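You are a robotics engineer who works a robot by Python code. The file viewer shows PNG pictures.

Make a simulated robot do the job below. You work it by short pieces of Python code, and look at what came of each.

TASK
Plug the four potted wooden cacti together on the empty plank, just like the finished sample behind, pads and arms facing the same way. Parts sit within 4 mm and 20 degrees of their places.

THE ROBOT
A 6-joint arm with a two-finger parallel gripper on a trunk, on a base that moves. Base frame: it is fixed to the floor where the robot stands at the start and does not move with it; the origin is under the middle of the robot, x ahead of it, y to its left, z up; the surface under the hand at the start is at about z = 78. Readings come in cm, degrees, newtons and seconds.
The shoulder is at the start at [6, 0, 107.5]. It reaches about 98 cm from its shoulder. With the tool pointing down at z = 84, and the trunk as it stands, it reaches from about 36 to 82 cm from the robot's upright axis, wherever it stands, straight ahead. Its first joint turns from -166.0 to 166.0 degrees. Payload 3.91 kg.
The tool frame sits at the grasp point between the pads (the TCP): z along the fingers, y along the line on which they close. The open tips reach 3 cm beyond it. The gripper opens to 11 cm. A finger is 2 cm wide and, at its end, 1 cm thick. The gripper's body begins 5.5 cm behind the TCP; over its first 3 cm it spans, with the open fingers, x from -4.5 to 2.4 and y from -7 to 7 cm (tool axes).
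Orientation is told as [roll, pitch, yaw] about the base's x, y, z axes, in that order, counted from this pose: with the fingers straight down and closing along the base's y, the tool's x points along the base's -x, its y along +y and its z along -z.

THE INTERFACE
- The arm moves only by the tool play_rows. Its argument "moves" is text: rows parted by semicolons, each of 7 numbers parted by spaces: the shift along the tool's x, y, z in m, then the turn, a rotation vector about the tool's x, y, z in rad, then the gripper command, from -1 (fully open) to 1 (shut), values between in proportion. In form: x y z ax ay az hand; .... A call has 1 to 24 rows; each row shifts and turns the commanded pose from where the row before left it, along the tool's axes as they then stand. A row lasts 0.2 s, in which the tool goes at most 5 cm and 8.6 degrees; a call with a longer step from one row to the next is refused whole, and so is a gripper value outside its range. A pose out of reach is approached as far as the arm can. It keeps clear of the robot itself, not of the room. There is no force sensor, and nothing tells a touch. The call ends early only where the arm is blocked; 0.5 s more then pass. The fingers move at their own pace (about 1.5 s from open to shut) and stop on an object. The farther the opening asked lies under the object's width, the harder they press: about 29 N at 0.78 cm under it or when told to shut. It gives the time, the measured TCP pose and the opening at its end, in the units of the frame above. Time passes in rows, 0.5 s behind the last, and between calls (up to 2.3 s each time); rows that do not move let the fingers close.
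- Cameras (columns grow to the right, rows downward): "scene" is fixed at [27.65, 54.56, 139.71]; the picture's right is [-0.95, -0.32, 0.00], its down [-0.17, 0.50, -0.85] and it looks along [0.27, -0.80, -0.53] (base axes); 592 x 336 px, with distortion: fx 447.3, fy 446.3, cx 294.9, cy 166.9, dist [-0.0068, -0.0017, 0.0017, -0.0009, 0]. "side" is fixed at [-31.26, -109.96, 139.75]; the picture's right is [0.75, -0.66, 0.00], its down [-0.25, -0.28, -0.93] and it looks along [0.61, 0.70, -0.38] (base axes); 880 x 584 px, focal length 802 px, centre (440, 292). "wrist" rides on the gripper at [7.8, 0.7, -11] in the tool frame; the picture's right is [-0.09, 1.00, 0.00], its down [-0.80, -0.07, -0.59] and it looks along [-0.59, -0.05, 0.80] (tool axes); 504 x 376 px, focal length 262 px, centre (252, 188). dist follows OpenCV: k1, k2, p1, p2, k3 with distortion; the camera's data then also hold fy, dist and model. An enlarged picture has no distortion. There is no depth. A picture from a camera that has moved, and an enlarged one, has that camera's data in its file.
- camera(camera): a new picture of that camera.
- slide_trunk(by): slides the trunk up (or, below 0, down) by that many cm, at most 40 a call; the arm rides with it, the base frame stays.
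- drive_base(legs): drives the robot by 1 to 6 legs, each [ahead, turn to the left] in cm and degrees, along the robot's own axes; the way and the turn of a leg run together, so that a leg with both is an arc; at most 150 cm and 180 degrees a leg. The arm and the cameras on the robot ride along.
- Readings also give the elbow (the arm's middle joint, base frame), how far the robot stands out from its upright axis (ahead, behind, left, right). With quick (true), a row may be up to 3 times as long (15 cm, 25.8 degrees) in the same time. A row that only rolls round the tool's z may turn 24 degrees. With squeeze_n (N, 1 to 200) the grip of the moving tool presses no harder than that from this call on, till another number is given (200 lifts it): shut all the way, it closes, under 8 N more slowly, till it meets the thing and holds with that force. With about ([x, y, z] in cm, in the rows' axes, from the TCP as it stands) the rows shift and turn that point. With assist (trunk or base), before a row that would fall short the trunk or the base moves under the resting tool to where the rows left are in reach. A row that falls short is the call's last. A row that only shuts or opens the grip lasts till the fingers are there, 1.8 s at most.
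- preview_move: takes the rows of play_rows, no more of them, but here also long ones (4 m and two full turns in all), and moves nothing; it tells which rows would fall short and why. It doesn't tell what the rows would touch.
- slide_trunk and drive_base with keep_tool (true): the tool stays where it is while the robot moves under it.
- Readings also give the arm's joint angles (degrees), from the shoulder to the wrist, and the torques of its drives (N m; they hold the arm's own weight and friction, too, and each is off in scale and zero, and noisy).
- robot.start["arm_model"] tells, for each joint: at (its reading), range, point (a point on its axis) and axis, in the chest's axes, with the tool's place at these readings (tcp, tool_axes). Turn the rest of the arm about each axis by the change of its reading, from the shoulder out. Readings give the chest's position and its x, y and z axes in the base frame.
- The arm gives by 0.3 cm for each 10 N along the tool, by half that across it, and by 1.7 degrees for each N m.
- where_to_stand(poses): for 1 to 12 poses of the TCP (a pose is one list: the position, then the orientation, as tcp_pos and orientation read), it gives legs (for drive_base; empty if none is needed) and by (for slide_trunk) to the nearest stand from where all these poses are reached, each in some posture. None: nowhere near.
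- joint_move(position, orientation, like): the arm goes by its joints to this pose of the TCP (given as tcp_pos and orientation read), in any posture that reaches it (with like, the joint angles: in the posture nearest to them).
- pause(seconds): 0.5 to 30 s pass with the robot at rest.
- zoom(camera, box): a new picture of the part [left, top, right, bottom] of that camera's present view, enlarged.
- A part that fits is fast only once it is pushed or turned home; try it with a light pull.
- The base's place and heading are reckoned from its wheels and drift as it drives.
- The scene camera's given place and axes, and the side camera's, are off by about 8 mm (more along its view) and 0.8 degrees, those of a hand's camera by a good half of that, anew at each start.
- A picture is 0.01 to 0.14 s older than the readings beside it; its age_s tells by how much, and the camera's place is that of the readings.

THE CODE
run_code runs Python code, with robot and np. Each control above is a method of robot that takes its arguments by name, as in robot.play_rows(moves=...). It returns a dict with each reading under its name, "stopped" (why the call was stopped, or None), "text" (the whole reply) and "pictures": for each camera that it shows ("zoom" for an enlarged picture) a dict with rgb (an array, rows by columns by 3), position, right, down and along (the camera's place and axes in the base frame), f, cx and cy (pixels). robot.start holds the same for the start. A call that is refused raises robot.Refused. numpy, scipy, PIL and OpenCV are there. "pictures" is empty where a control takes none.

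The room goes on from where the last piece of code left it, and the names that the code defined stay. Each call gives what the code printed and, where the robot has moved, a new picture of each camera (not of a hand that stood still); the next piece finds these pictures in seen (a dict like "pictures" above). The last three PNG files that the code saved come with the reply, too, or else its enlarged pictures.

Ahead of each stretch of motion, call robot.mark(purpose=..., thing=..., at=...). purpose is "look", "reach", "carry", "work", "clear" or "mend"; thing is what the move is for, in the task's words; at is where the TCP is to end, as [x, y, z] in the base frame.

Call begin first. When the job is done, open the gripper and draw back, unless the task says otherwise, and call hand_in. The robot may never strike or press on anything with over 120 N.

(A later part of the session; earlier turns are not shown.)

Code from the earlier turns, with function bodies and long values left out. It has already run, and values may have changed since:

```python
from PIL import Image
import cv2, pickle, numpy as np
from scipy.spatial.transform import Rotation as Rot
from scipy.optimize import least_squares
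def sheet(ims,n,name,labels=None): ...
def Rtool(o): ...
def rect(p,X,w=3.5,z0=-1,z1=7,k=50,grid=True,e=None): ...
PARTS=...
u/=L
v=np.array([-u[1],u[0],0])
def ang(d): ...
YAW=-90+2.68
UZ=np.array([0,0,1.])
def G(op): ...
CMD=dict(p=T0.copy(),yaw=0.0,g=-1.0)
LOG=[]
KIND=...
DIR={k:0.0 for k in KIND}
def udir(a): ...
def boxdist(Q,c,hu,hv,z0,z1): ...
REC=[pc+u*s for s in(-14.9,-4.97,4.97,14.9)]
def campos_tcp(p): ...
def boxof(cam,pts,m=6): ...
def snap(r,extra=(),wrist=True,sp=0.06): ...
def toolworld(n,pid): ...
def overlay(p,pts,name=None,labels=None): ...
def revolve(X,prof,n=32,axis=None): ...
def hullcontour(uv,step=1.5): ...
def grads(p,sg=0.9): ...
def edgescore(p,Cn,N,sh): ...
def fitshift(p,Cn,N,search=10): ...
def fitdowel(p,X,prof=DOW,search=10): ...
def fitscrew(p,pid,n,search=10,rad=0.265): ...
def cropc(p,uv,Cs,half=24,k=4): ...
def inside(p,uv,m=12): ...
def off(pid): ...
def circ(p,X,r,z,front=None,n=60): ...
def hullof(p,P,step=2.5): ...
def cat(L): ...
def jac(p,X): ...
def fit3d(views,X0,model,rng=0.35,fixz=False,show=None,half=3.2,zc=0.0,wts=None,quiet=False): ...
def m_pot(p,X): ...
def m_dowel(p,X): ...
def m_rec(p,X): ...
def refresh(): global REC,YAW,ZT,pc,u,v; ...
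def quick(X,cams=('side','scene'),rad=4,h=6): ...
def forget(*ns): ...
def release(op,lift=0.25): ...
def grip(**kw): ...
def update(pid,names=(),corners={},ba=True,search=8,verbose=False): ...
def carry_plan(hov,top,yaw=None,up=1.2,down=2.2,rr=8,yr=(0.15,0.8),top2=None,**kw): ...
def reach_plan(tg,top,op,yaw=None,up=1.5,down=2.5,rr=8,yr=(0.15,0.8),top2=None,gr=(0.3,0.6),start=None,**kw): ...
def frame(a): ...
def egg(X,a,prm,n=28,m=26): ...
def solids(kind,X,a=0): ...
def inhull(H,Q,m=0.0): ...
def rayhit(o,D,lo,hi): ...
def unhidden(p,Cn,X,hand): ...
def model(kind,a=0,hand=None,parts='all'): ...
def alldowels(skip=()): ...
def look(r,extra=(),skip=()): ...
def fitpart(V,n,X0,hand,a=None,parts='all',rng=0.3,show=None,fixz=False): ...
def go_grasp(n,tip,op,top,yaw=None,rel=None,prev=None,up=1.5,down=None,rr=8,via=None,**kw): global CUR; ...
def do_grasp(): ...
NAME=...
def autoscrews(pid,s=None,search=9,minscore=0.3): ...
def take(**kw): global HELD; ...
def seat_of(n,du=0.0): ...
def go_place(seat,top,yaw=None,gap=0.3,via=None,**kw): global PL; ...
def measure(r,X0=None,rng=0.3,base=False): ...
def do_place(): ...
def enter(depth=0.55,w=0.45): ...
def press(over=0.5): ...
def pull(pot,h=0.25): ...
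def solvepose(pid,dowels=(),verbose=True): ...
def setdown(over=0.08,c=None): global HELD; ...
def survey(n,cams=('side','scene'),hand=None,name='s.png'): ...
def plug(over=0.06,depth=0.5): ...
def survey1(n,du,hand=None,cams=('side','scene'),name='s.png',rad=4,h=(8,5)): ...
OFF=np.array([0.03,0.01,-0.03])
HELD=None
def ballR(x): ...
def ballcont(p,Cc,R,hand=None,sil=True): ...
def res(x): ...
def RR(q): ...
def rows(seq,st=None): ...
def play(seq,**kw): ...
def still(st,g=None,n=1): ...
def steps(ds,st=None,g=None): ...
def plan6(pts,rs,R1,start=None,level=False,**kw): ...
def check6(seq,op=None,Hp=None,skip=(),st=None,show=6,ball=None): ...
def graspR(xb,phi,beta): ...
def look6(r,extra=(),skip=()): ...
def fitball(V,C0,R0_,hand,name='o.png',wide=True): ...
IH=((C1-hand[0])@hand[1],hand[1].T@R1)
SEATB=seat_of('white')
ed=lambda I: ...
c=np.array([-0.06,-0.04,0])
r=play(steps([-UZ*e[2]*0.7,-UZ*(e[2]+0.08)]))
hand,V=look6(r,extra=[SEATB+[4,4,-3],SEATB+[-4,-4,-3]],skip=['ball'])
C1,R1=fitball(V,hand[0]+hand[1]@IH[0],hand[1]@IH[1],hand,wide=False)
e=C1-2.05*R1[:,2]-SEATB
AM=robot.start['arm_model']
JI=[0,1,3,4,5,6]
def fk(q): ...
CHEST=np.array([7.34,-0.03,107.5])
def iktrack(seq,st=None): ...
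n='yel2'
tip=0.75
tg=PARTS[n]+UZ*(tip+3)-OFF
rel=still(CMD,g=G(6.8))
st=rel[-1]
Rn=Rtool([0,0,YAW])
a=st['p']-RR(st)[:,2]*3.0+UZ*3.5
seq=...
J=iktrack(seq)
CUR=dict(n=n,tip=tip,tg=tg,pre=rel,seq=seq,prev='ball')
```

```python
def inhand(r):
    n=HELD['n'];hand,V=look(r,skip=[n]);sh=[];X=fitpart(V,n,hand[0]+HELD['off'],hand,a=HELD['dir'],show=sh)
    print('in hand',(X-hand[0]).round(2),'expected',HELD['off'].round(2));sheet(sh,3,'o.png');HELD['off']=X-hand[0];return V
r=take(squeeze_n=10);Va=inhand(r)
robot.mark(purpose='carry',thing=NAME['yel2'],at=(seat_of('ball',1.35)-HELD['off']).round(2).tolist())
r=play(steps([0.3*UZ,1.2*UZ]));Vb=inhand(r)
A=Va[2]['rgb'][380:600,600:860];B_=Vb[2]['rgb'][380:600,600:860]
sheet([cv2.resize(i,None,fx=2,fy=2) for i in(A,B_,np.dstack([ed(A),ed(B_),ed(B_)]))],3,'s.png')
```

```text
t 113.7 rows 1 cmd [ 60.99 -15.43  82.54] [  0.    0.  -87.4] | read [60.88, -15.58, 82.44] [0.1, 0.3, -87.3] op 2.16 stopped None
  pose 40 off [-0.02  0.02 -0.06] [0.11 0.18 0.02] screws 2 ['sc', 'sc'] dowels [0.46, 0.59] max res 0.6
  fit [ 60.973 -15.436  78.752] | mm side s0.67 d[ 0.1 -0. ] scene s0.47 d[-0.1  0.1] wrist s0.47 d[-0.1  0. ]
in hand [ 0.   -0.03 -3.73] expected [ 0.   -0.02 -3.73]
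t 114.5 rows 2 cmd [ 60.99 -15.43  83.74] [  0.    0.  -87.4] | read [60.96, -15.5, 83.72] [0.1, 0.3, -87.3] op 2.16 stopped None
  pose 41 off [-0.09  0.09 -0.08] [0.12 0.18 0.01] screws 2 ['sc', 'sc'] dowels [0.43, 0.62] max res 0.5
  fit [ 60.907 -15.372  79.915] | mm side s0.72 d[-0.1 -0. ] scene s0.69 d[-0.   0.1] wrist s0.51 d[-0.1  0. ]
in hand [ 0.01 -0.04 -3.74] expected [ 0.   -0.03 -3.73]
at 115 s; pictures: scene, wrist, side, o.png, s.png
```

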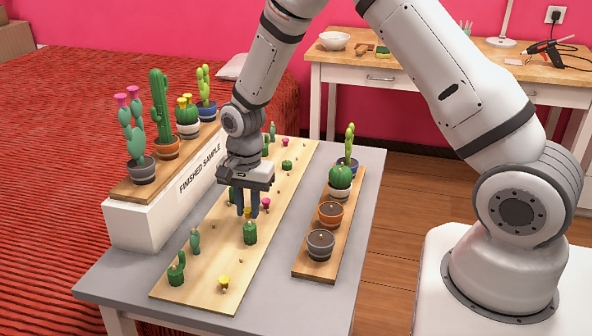

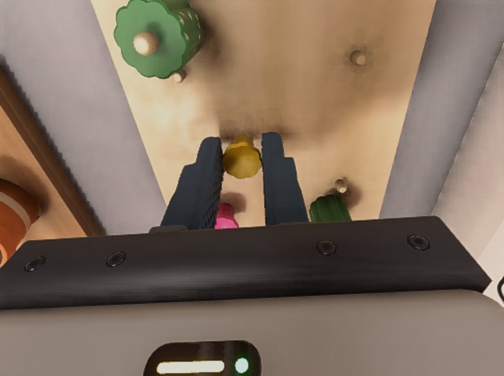

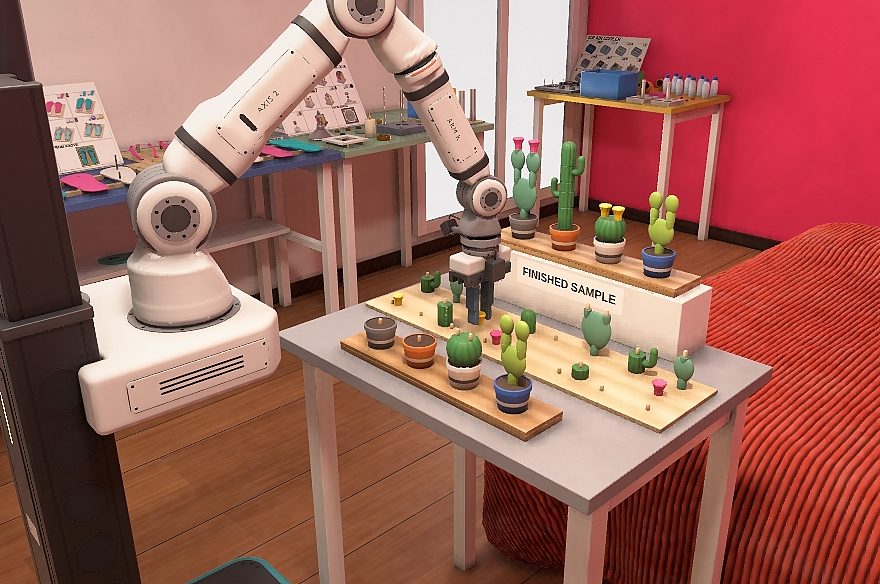

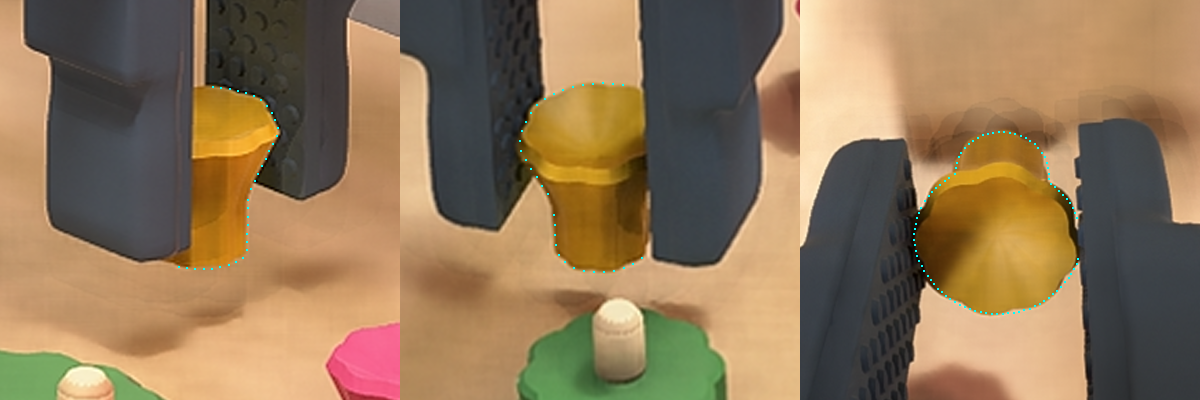

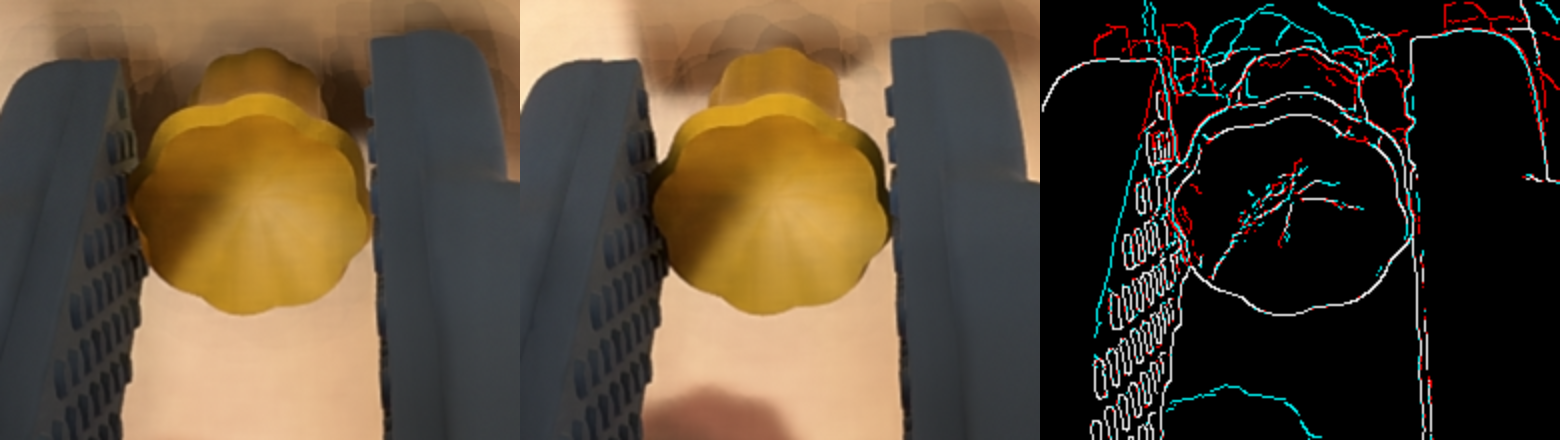

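```python
OFF=np.array([0.0,0.02,-0.03])
go_place(seat_of('ball',1.35),93.0,top2=96.8,rr=8,up=0.5,down=1.8)
do_place()
```

```text
13 rows; clear: [('part-ball', 0.47, 12), ('hand-ball', 1.29, 12), ('hand-e3', 3.13, 0), ('hand-e2', 3.16, 0), ('hand-pink1', 3.75, 0)]
t 117.6 rows 13 cmd [ 43.98 -30.73  92.54] [  0.    0.  -87.4] | read [44.03, -30.76, 92.37] [-0.1, 0.3, -87.3] op 2.12 stopped None
  pose 42 off [-0.02  0.09 -0.11] [-0.1   0.28  0.07] screws 4 ['sc', 'sc', 'sc', 'sc'] dowels [0.45, 0.55, 0.61, 0.58, 0.61, 0.72] max res 0.5
  fit [ 43.932 -30.663  88.708] | mm side s0.74 d[ 0.1 -0.1] scene s0.63 d[0. 0.] wrist s0.51 d[-0.  -0.1]
  fit [ 43.932 -30.651  88.708] | mm side s0.79 d[ 0.1 -0.2] scene s0.61 d[ 0.2 -0.1] wrist s0.56 d[-0.1  0.1]
  base - whole [0.   0.01 0.  ]
part - seat [-0.06  0.08  1.23] slip in hand [-0.04  0.01  0.01]
  fit [ 43.995 -30.764  87.973] | mm side s0.54 d[-0.1 -0.6] scene s0.47 d[-0.  -0.3] wrist s0.50 d[ 0.1 -0. ]
dowel - expected [ 0.   -0.02  0.  ]
at 118 s; pictures: scene, wrist, side, o.png
```

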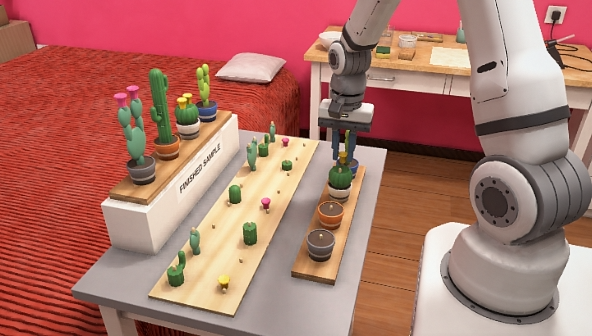

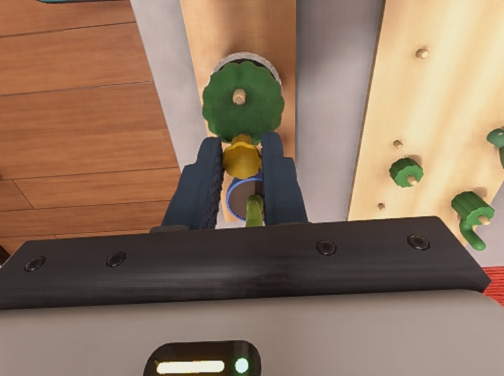

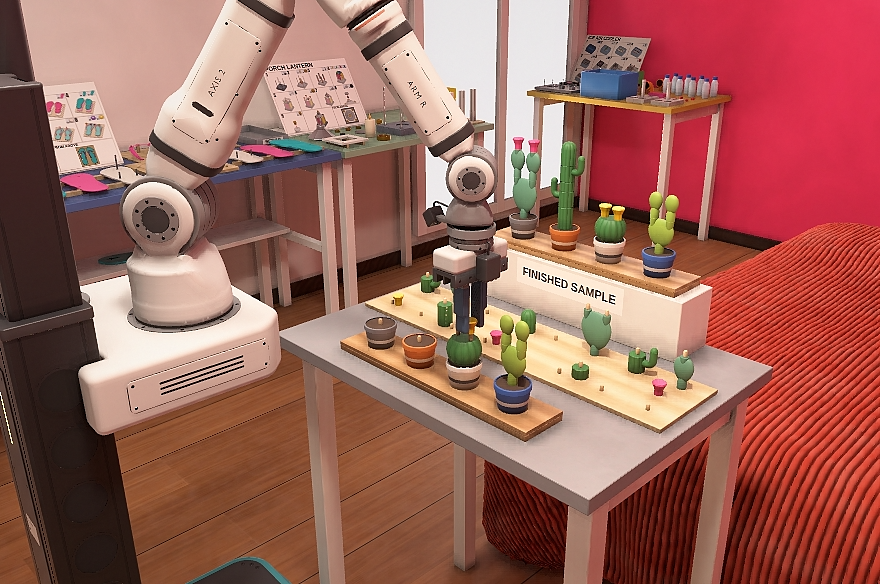

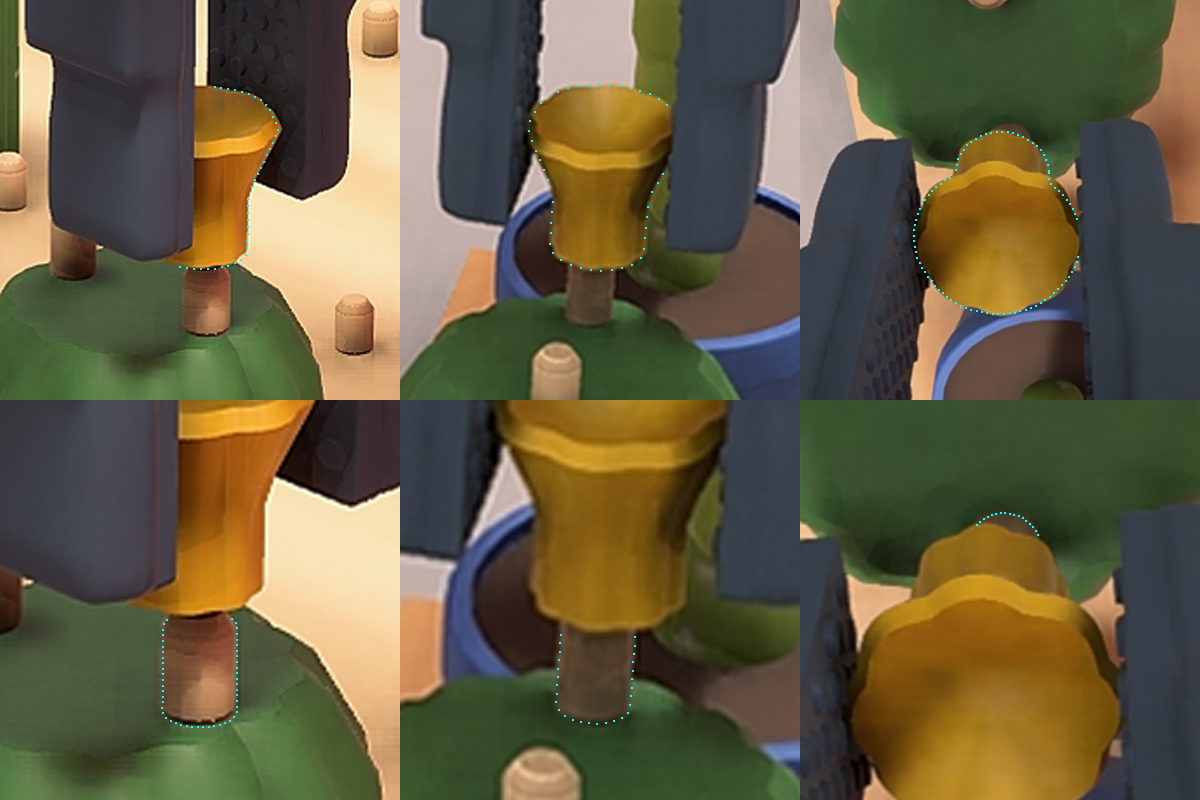

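```python
plug()
Image.open('o.png').save('p.png')
go_grasp('yel1',0.75,3.8,96.5,rel=3.8,prev='yel2',up=2.3,rr=12,top2=92,down=2.5)
do_grasp()
SEAT=survey1('ball',-1.35)
```

```text
correct [ 0.05 -0.05 -0.  ]
t 118.5 rows 3 cmd [ 44.04 -30.78  91.76] [  0.    0.  -87.4] | read [44.12, -30.86, 91.59] [-0.1, 0.3, -87.3] op 2.12 stopped None
  pose 43 off [-0.03  0.03 -0.05] [-0.05  0.26  0.05] screws 4 ['sc', 'sc', 'sc', 'sc'] dowels [0.44, 0.52, 0.58, 0.61, 0.7] max res 0.5
  fit [ 43.992 -30.778  87.975] | mm side s0.74 d[0.1 0. ] scene s0.60 d[0.3 0. ] wrist s0.52 d[-0. -0.]
part - seat [-0.   -0.03  0.5 ] slip in hand [-0.03  0.01  0.01]
t 119.1 rows 2 cmd [ 44.04 -30.78  91.18] [  0.    0.  -87.4] | read [44.07, -30.82, 91.12] [-0.1, 0.4, -87.3] op 2.12 stopped None
  pose 44 off [-0.01  0.02  0.05] [-0.1   0.31  0.04] screws 4 ['sc', 'sc', 'sc', 'sc'] dowels [0.46, 0.55, 0.55, 0.58, 0.7] max res 0.6
  fit [ 44.007 -30.777  87.503] | mm side s0.73 d[ 0.1 -0. ] scene s0.54 d[ 0.3 -0. ] wrist s0.45 d[-0.1 -0. ]
SET: part - seat [ 0.01 -0.03  0.03]
16 rows; clear: [('hand-yel2', 0.74, 1), ('hand-yel1', 0.78, 15), ('hand-ball', 0.96, 0), ('hand-e1', 1.09, 15)]
t 119.7 rows 1 cmd [ 44.04 -30.78  91.18] [  0.    0.  -87.4] | read [44.16, -30.78, 91.06] [-0.1, 0.3, -87.3] op 3.86 stopped None
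t 123.3 rows 16 cmd [57.42  3.74 82.54] [  0.    0.  -87.4] | read [57.64, 3.64, 82.41] [-0.1, 0.3, -87.3] op 3.86 stopped None
  pose 45 off [ 0.13  0.05 -0.03] [-0.03  0.15 -0.02] screws 2 ['sc', 'sc'] dowels [0.46, 0.65] max res 0.3
  fit [57.423  3.746 78.76 ] | mm side s0.62 d[-0. -0.] scene s0.54 d[-0.2 -0.1] wrist s0.47 d[-0.1  0. ]
part moved [ 0.   -0.01  0.  ] part - hand: along tool x,y [-0.04 -0.13] z -3.75
  fit [ 43.859 -28.061  87.985] | mm side s0.60 d[-0.  0.] scene s0.70 d[-0.1 -0.4]
seat moved [-0.01 -0.01  0.01]
at 123 s; pictures: scene, wrist, side, p.png, o.png, s.png
```

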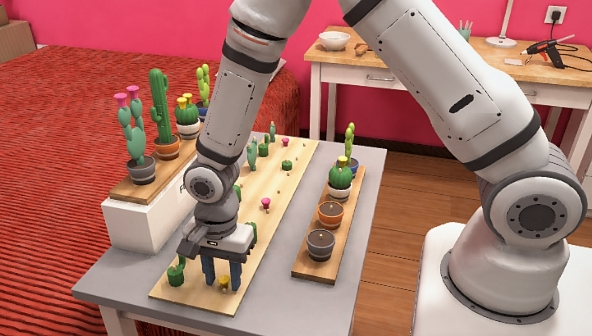

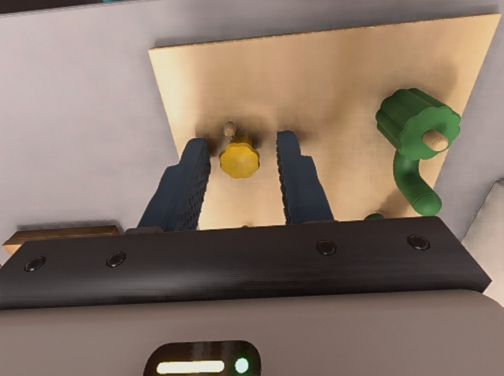

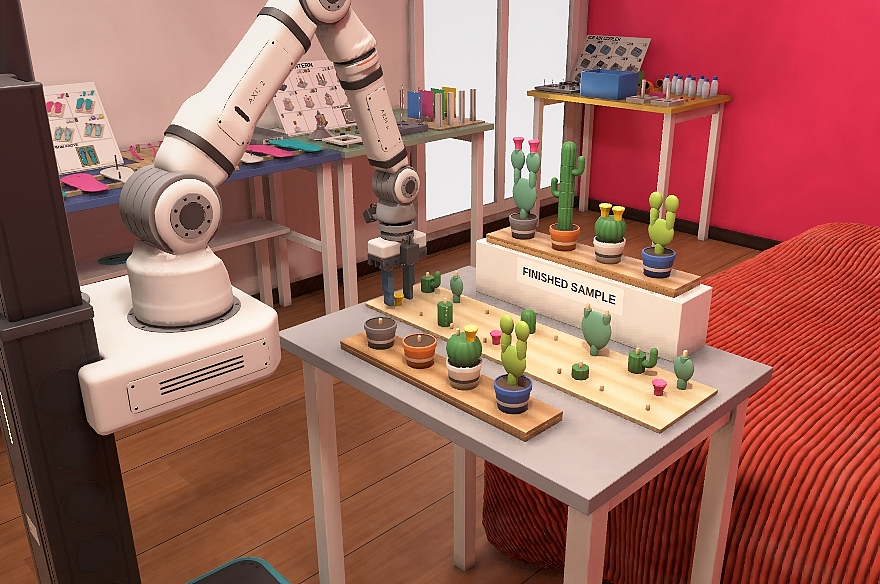

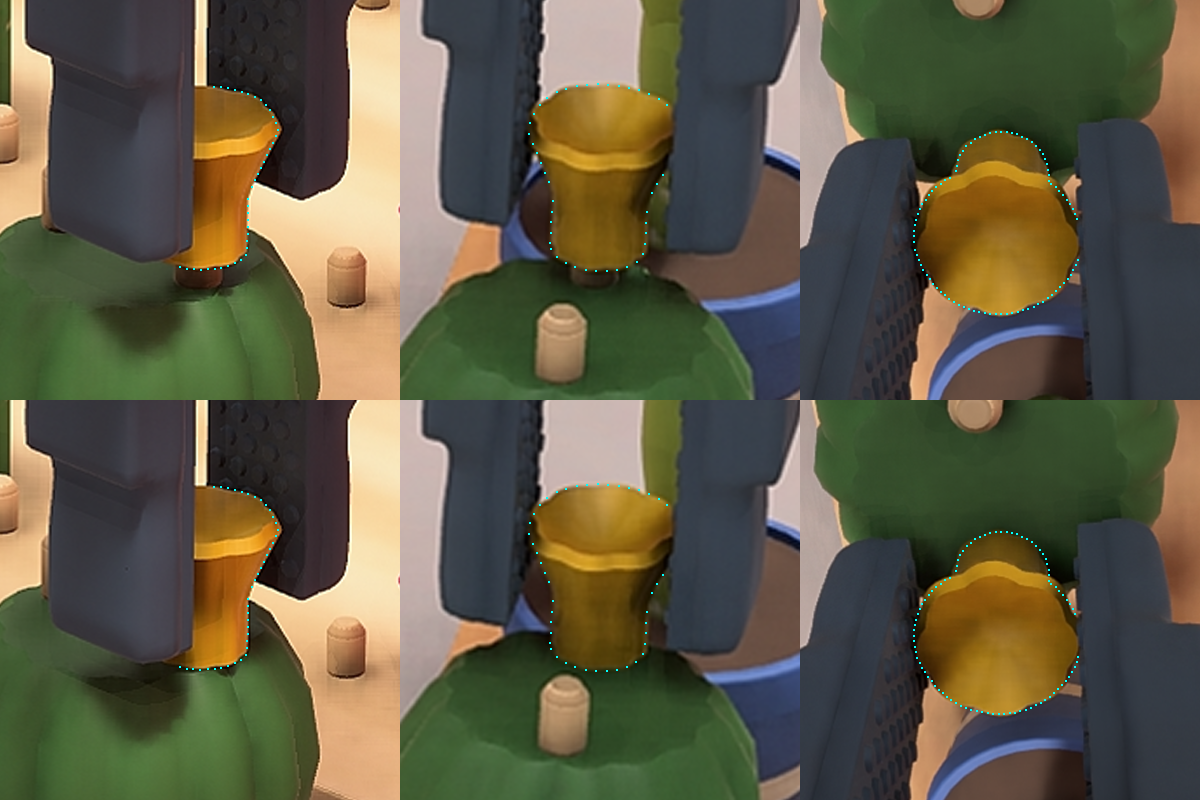

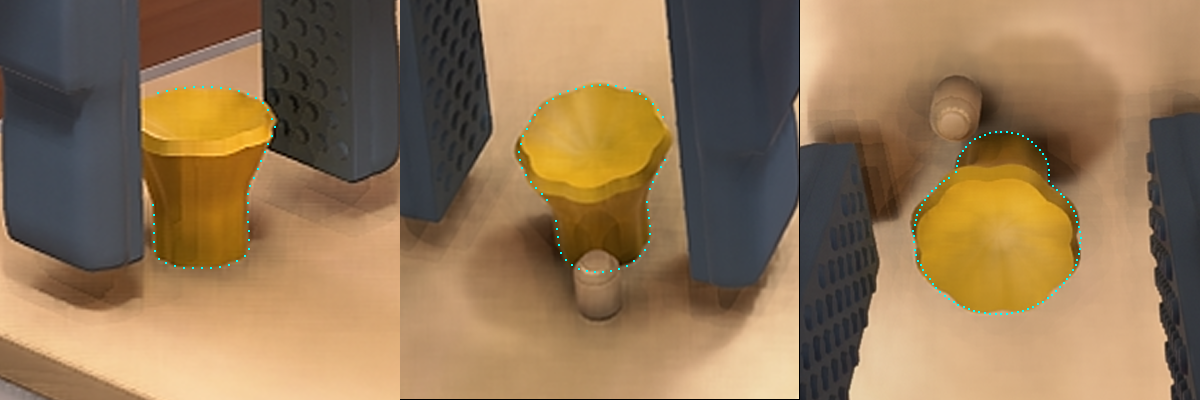

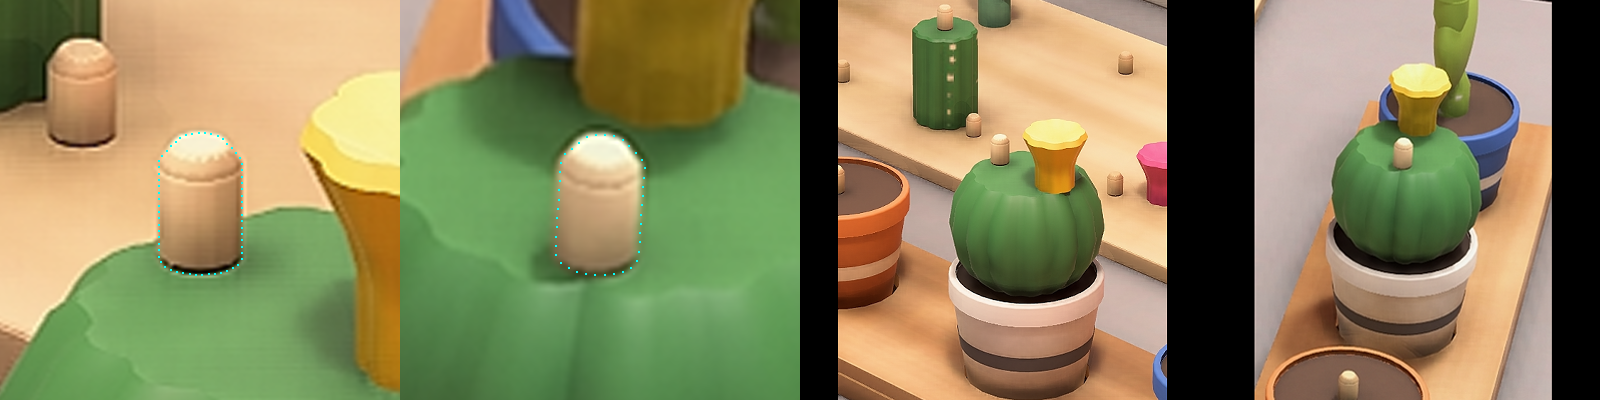

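```python
def take(verify=True,**kw):
    global HELD
    n=CUR['n'];d=CUR['d'].copy();R=RR(CMD);e=d@R[:,1]
    pre=steps([R[:,1]*e*0.65]) if abs(e)>0.09 else []
    r=play(pre+still(pre[-1] if pre else CMD,g=1.0),**kw);d-=R[:,1]*e
    HELD=dict(n=n,off=d,yaw=CMD['yaw'],dir=DIR[n],op=r['opening'],home=PARTS[n].copy())
    if verify: inhand(r);Image.open('o.png').save('p.png');assert np.linalg.norm(HELD['off']-d)<0.2
    return r
take()
go_place(SEAT,92.5,top2=97.5,rr=10,up=1.5,down=2.2)
do_place()
```

```text
t 125.4 rows 2 cmd [57.34  3.73 82.54] [  0.    0.  -87.4] | read [57.56, 3.78, 82.44] [-0.1, 0.3, -87.3] op 2.14 stopped None
  pose 46 off [ 0.12  0.13 -0.08] [-0.07  0.18 -0.01] screws 2 ['sc', 'sc'] dowels [0.58, 0.65] max res 0.5
  fit [57.467  3.751 78.77 ] | mm side s0.62 d[-0.1 -0. ] scene s0.48 d[0. 0.] wrist s0.44 d[-0.   0.1]
in hand [ 0.01 -0.11 -3.69] expected [ 0.   -0.03 -3.75]
15 rows; clear: [('hand-e1', 0.37, 0), ('part-e1', 0.39, 0), ('part-ball', 0.47, 14), ('part-yel2', 0.62, 14), ('hand-yel2', 0.95, 14)]
t 128.9 rows 15 cmd [ 43.85 -27.97  92.5 ] [  0.    0.  -87.4] | read [43.85, -28.02, 92.54] [-0.1, 0.3, -87.3] op 2.14 stopped None
  pose 47 off [-0.11  0.13  0.02] [-0.12  0.21 -0.01] screws 4 ['sc', 'sc', 'sc', 'sc'] dowels [0.53, 0.54] max res 0.4
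  fit [ 43.76  -27.992  88.8  ] | mm side s0.74 d[ 0.3 -0. ] scene s0.63 d[ 0.1 -0.2] wrist s0.45 d[-0.3 -0.2]
  fit [ 43.75 -27.98  88.8 ] | mm side s0.79 d[ 0.4 -0.1] scene s0.65 d[-0.  -0.4] wrist s0.57 d[-0.2 -0.2]
  base - whole [-0.01  0.01  0.  ]
part - seat [-0.1   0.07  1.32] slip in hand [ 0.01 -0.04 -0.03]
  fit [ 43.864 -28.027  87.985] | mm side s0.71 d[0.2 0.2] scene s0.57 d[-0.1 -0.5] wrist s0.64 d[-0.1 -0.3]
dowel - expected [0.01 0.03 0.  ]
at 129 s; pictures: scene, wrist, side, p.png, o.png
```

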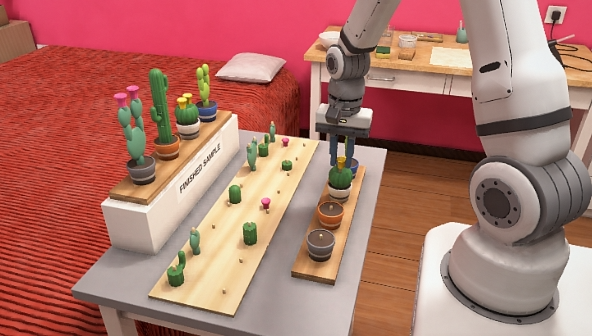

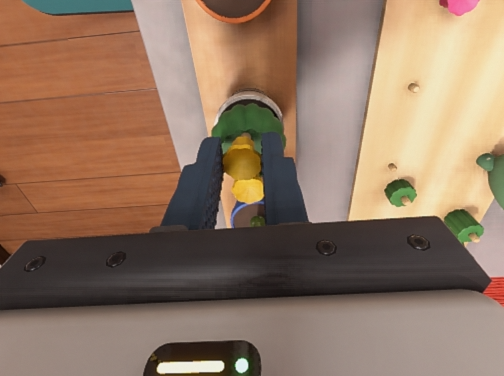

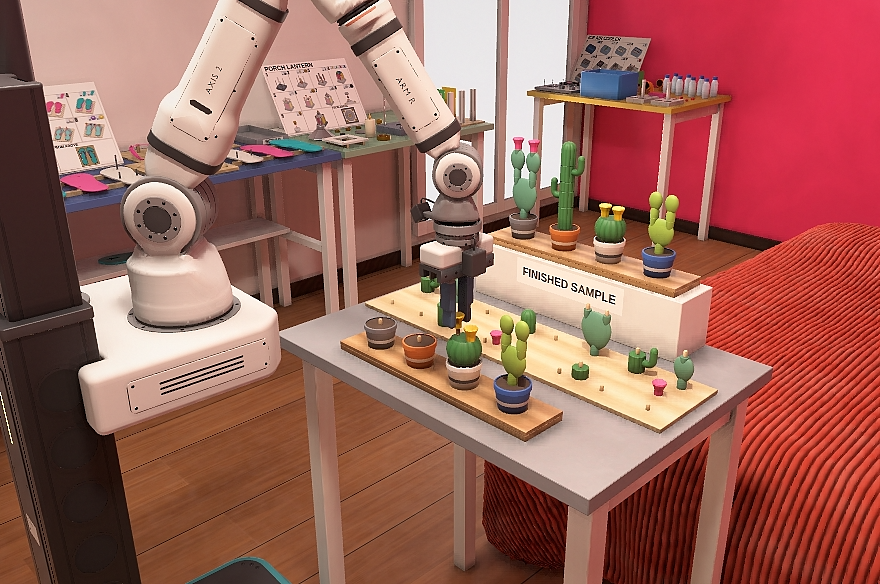

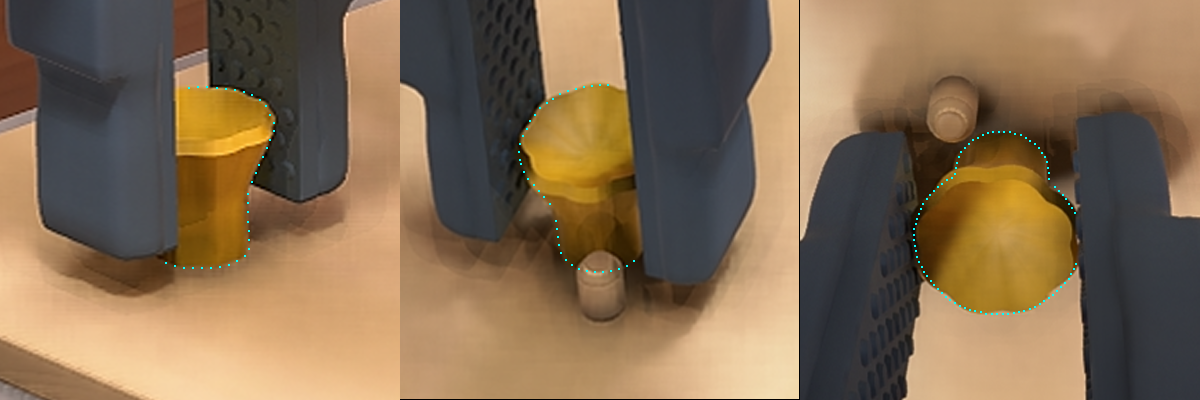

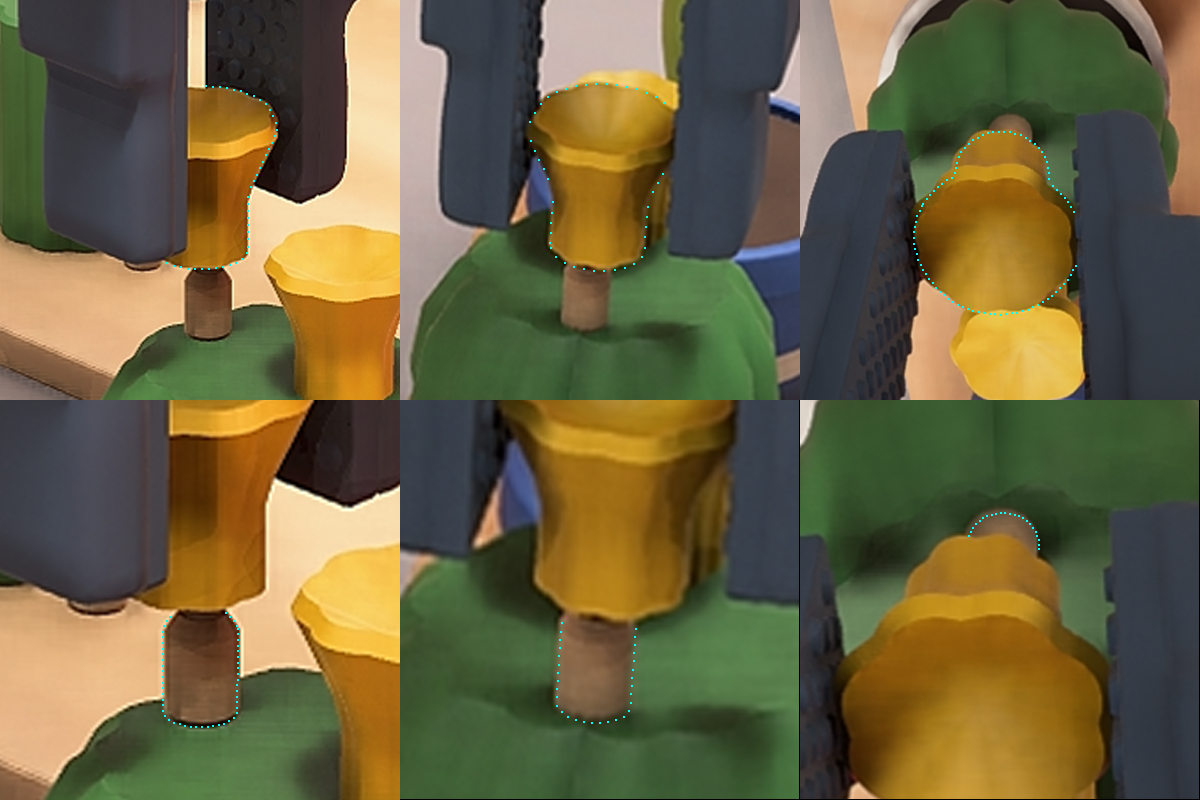

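```python
plug()
Image.open('o.png').save('p.png')
go_grasp('tall',1.2,4.6,96.0,rel=3.8,prev='yel1',up=2.3,rr=8,top2=92.5,down=3.8)
do_grasp()
V=quick(PARTS['white'],rad=4,h=12)
for n in('ball','yel1','yel2'):
    X=fit3d(V,PARTS[n],model(KIND[n],DIR[n]),0.25);print(n,((X-REC[2])@u).round(2),((X-REC[2])@v).round(2),(X-REC[2])[2].round(2));PARTS[n]=X
sheet([rect(p,REC[2],w=4,z0=-1,z1=12,k=40) for p in V],2,'s.png')
SEAT=survey1('orange',0,name='w/s.png')
```

```text
correct [ 0.05 -0.02 -0.  ]
t 129.9 rows 3 cmd [ 43.89 -27.99  91.72] [  0.    0.  -87.4] | read [43.88, -27.97, 91.74] [-0.1, 0.3, -87.3] op 2.14 stopped None
  pose 48 off [-0.02  0.12  0.06] [-0.03  0.18 -0.02] screws 4 ['sc', 'sc', 'sc', 'sc'] dowels [0.45, 0.52, 0.52] max res 0.6
  fit [ 43.885 -27.988  88.079] | mm side s0.73 d[0.1 0. ] scene s0.55 d[ 0.  -0.1] wrist s0.53 d[-0.  0.]
part - seat [0.03 0.07 0.59] slip in hand [ 0.   -0.01 -0.01]
t 130.6 rows 2 cmd [ 43.89 -27.99  91.13] [  0.    0.  -87.4] | read [44.06, -28.03, 91.16] [-0.1, 0.3, -87.3] op 2.14 stopped None
  pose 49 off [-0.03  0.15  0.07] [-0.13  0.18 -0.04] screws 4 ['sc', 'sc', 'sc', 'sc'] dowels [0.48, 0.56] max res 0.8
  fit [ 43.89  -27.988  87.485] | mm side s0.63 d[0.1 0. ] scene s0.64 d[ 0.  -0.1] wrist s0.53 d[-0.2 -0.1]
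SET: part - seat [0.03 0.07 0.  ]
13 rows; clear: [('hand-yel1', 0.74, 1), ('hand-tall', 0.9, 12), ('hand-ball', 0.91, 0), ('hand-yel2', 1.45, 0)]
t 131.3 rows 1 cmd [ 43.89 -27.99  91.13] [  0.    0.  -87.4] | read [43.94, -28.05, 91.09] [-0.1, 0.3, -87.3] op 3.8 stopped None
t 134.4 rows 13 cmd [57.89 -9.39 82.99] [  0.    0.  -87.4] | read [58.04, -9.32, 83.0] [-0.1, 0.2, -87.3] op 4.57 stopped None
  pose 50 off [ 0.01  0.08 -0.05] [-0.02  0.1  -0.01] screws 2 ['sc', 'sc'] dowels [0.5, 0.46] max res 0.3
  fit [57.889 -9.361 78.76 ] | mm side s0.55 d[0.3 0.1] scene s0.66 d[-0. -0.] wrist s0.56 d[ 0.  -0.1]
part moved [0.   0.01 0.  ] part - hand: along tool x,y [-0.07 -0.01] z -4.18
  fit [ 43.957 -29.351  83.563] | mm side s0.28 d[ 0.1 -0.2] scene s0.34 d[0.1 1.2]
ball -0.05 -0.01 4.62
  fit [ 43.895 -28.002  87.461] | mm side s0.69 d[0. 0.] scene s0.72 d[ 0.  -0.1]
yel1 -1.4 -0.01 8.52
  fit [ 43.983 -30.723  87.461] | mm side s0.63 d[0. 0.] scene s0.53 d[ 0.  -0.2]
yel2 1.33 -0.04 8.52
  fit [ 43.471 -19.299  83.872] | mm side s0.65 d[0. 0.] scene s0.49 d[-0.  0.]
seat moved [ 0.01  0.02 -0.01]
at 134 s; pictures: scene, wrist, side, o.png, s.png, s.png
```

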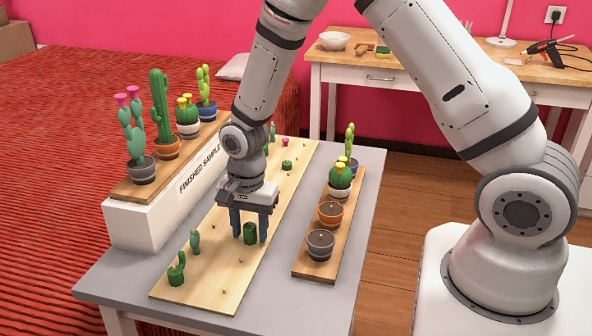

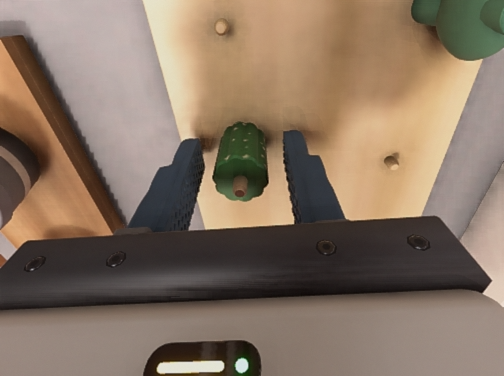

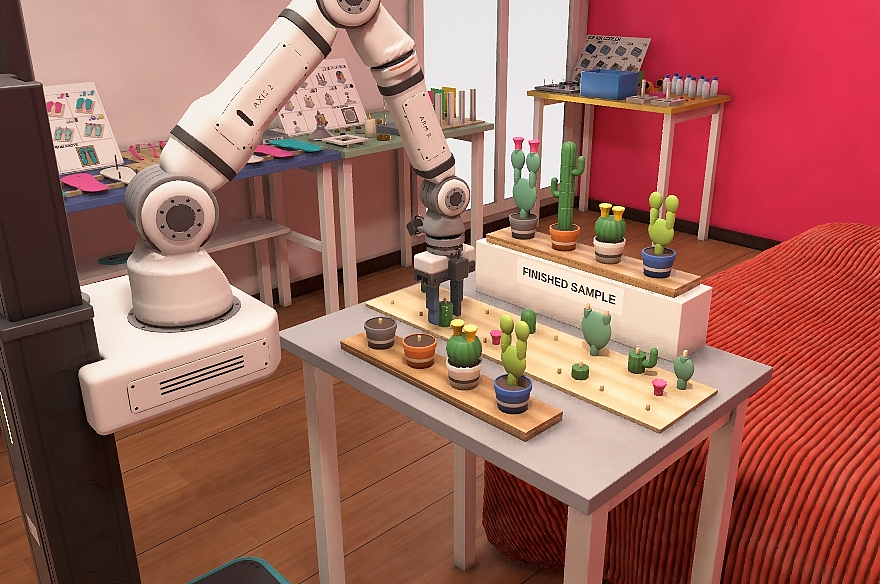

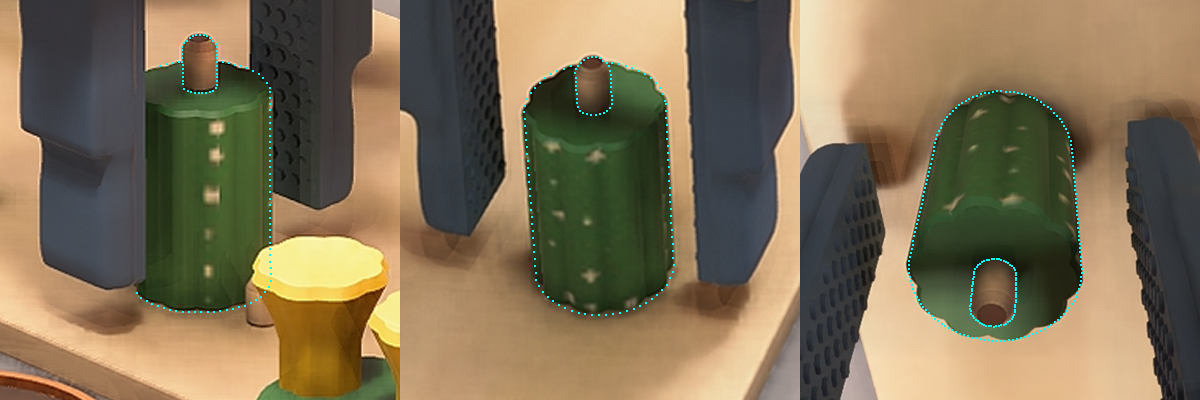

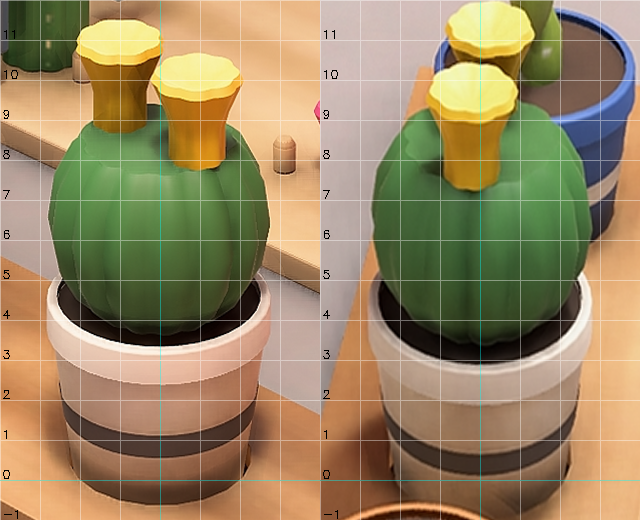

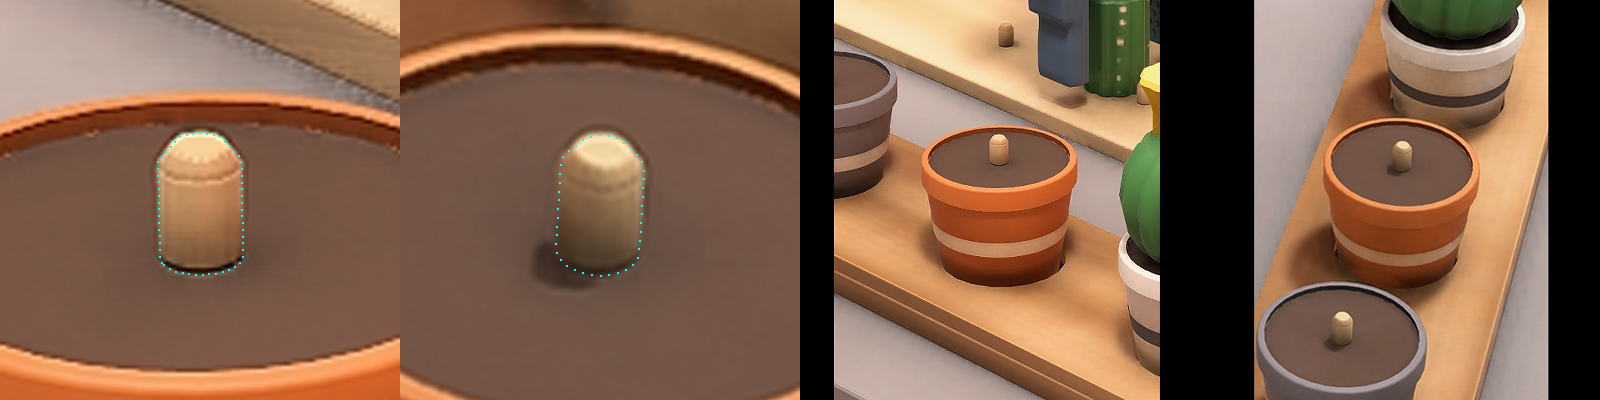

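```python
PARTS['ball']=np.array([43.933,-29.39,83.37]);OFF=np.array([0.0,0.05,-0.01])
take(squeeze_n=12)
go_place(SEAT,91.5,top2=93,rr=7,up=1.5,down=1.8)
do_place()
```

```text
t 135.9 rows 1 cmd [57.89 -9.39 82.99] [  0.    0.  -87.4] | read [58.02, -9.33, 82.99] [-0.1, 0.2, -87.3] op 2.73 stopped None
  pose 51 off [ 0.01  0.14 -0.03] [-0.02  0.1  -0.01] screws 2 ['sc', 'sc'] dowels [0.48] max res 0.2
  fit [57.912 -9.378 78.755] | mm side s0.53 d[ 0.2 -0.1] scene s0.48 d[-0.  0.] wrist s0.42 d[-0.1 -0.1]
in hand [ 0.01 -0.13 -4.21] expected [ 0.   -0.06 -4.18]
11 rows; clear: [('part-e2', 0.25, 0), ('part-orange', 0.32, 10), ('hand-e2', 1.21, 0), ('hand-orange', 1.83, 10), ('part-plank', 5.06, 10)]
t 138.4 rows 11 cmd [ 43.46 -19.22  88.89] [  0.    0.  -87.4] | read [43.59, -19.14, 88.86] [-0.1, 0.3, -87.3] op 2.73 stopped None
  pose 52 off [0.03 0.12 0.22] [-0.16  0.2   0.05] screws 4 ['sc', 'sc', 'sc', 'sc'] dowels [0.51, 0.57] max res 0.4
  fit [ 43.487 -19.227  84.902] | mm side s0.56 d[-0.1  0.1] scene s0.42 d[ 0.  -0.3] wrist s0.40 d[0. 0.]
  fit [ 43.487 -19.227  84.902] | mm side s0.53 d[ 0.1 -0.1] scene s0.39 d[ 0.  -0.2] wrist s0.35 d[ 0. -0.]
  base - whole [0. 0. 0.]
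part - seat [0.02 0.07 1.53] slip in hand [-0.01  0.    0.  ]
  fit [ 43.57  -19.228  83.872] | mm side s0.38 d[-0.3  0.2] scene s0.44 d[ 1.1 -0.7] wrist s0.72 d[ 0.5 -0.3]
dowel - expected [0.1  0.07 0.  ]
at 138 s; pictures: scene, wrist, side, p.png, o.png
```

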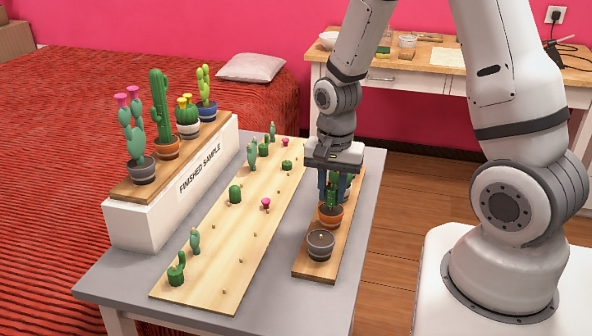

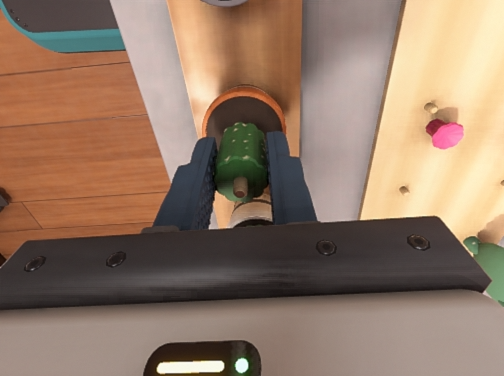

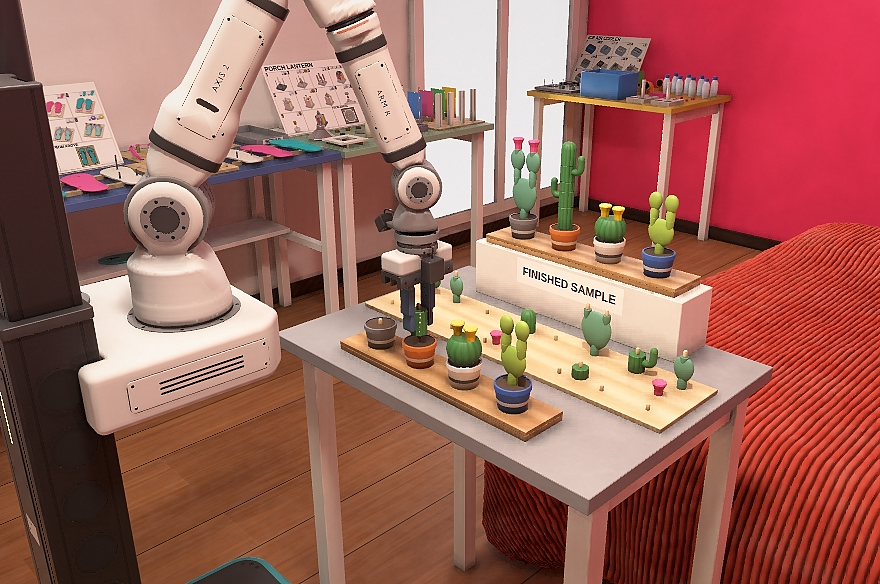

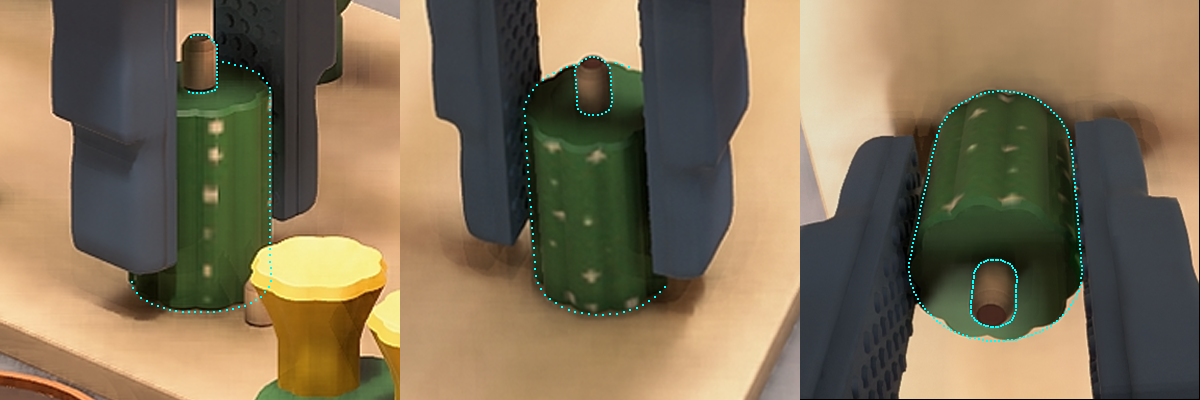

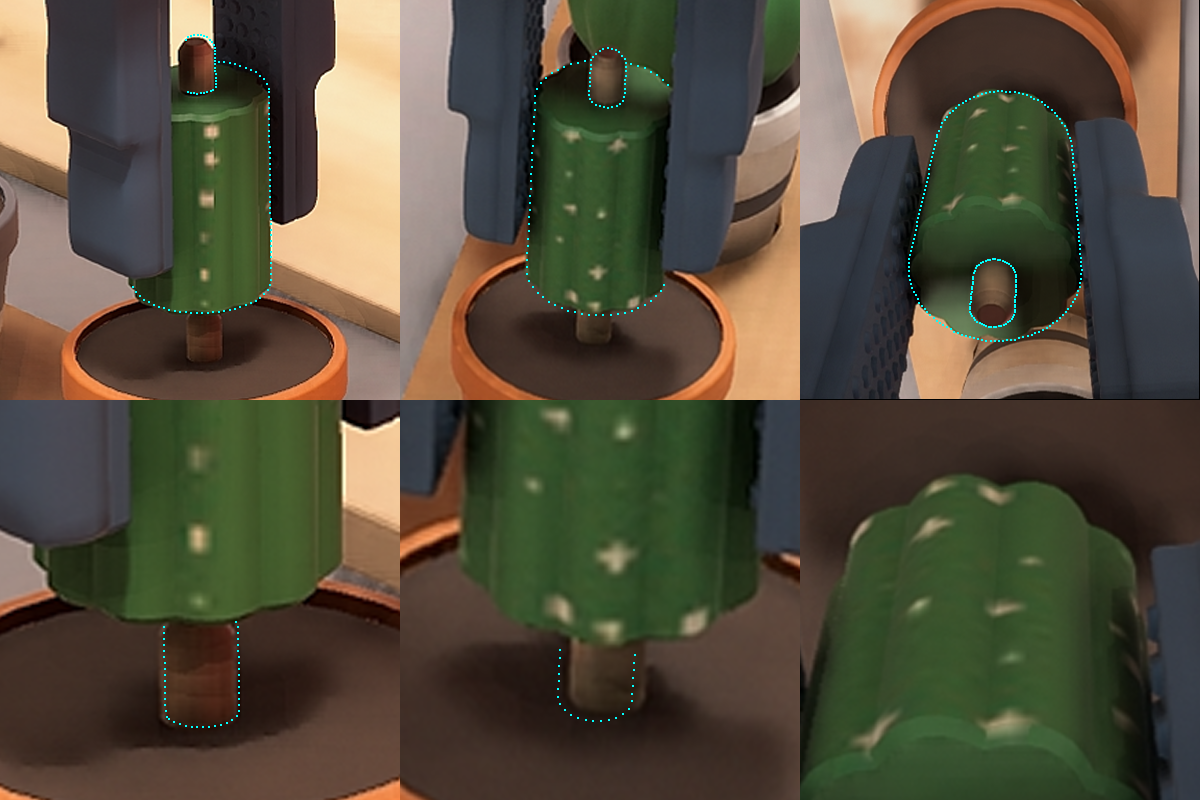

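```python
_f3=fit3d
def fit3d(views,X0,model,*a,**k):
    ok=[p for p in views if len(model(p,np.array(X0,float))[0])>6]
    if k.get('show') is not None and len(ok)<len(views):
        X=_f3(ok,X0,model,*a,**k);k['show']+= [np.zeros((400,400,3),np.uint8)]*(len(views)-len(ok));return X
    return _f3(ok,X0,model,*a,**k)
plug(over=0.1)
Image.open('o.png').save('p.png')
DIR['armA']=-1.3
go_grasp('armA',0.7,4.6,95.5,yaw=YAW-1.3,rel=4.6,prev='tall',up=3.8,rr=9,top2=93.5,down=3.8)
do_grasp()
survey('tall')
```

```text
correct [-0.   -0.04 -0.  ]
t 139.2 rows 2 cmd [ 43.45 -19.26  88.02] [  0.    0.  -87.4] | read [43.6, -19.12, 88.05] [-0.1, 0.2, -87.3] op 2.73 stopped None
  pose 53 off [-0.    0.16  0.03] [-0.04  0.13  0.02] screws 4 ['sc', 'sc', 'sc', 'sc'] dowels [0.51, 0.55] max res 0.2
  fit [ 43.467 -19.233  83.87 ] | mm side s0.55 d[ 0.2 -0.5] scene s0.46 d[ 0.2 -0.1] wrist s0.40 d[-0.1 -0.2]
part - seat [-0.    0.07  0.5 ] slip in hand [0.   0.   0.03]
t 140.0 rows 2 cmd [ 43.45 -19.26  87.45] [  0.    0.  -87.4] | read [43.6, -19.13, 87.46] [-0.1, 0.2, -87.3] op 2.73 stopped None
  pose 54 off [0.01 0.15 0.11] [ 0.01  0.1  -0.02] screws 4 ['sc', 'sc', 'sc', 'sc'] dowels [0.53, 0.57] max res 0.4
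  fit [ 43.471 -19.256  83.36 ] | mm side s0.53 d[ 0.2 -0.2] scene s0.42 d[ 0.1 -0. ] wrist s0.37 d[-0.  -0.2]
SET: part - seat [ 0.    0.04 -0.01]
16 rows; clear: [('hand-tall', 0.88, 0), ('hand-armA', 0.9, 15), ('hand-orange', 1.14, 0), ('hand-pedestal', 1.54, 15)]
t 140.8 rows 1 cmd [ 43.45 -19.26  87.45] [  0.    0.  -87.4] | read [43.61, -19.24, 87.34] [-0.1, 0.2, -87.3] op 4.62 stopped None
t 144.4 rows 16 cmd [66.4   5.34 82.47] [  0.    0.  -88.7] | read [66.71, 5.35, 82.4] [0.0, 0.2, -88.9] op 4.62 stopped None
  pose 55 off [0.12 0.1  0.01] [ 0.03  0.03 -0.16] screws 3 ['sc', 'sc', 'sc'] dowels [0.57, 0.55] max res 0.6
  fit [66.397  5.401 78.76 ] | mm side s0.47 d[0.2 0.1] scene s0.55 d[-0.1  0.1] wrist s0.46 d[-0.  -0.1]
part moved [0.   0.01 0.  ] part - hand: along tool x,y [-0.04 -0.12] z -3.72
  fit [ 43.459 -19.251  88.072] | mm side s0.55 d[ 0. -0.] scene s0.56 d[-0. -0.]
survey tall moved [-0.01  0.05  0.  ]
at 144 s; pictures: scene, wrist, side, p.png, o.png, s.png
```

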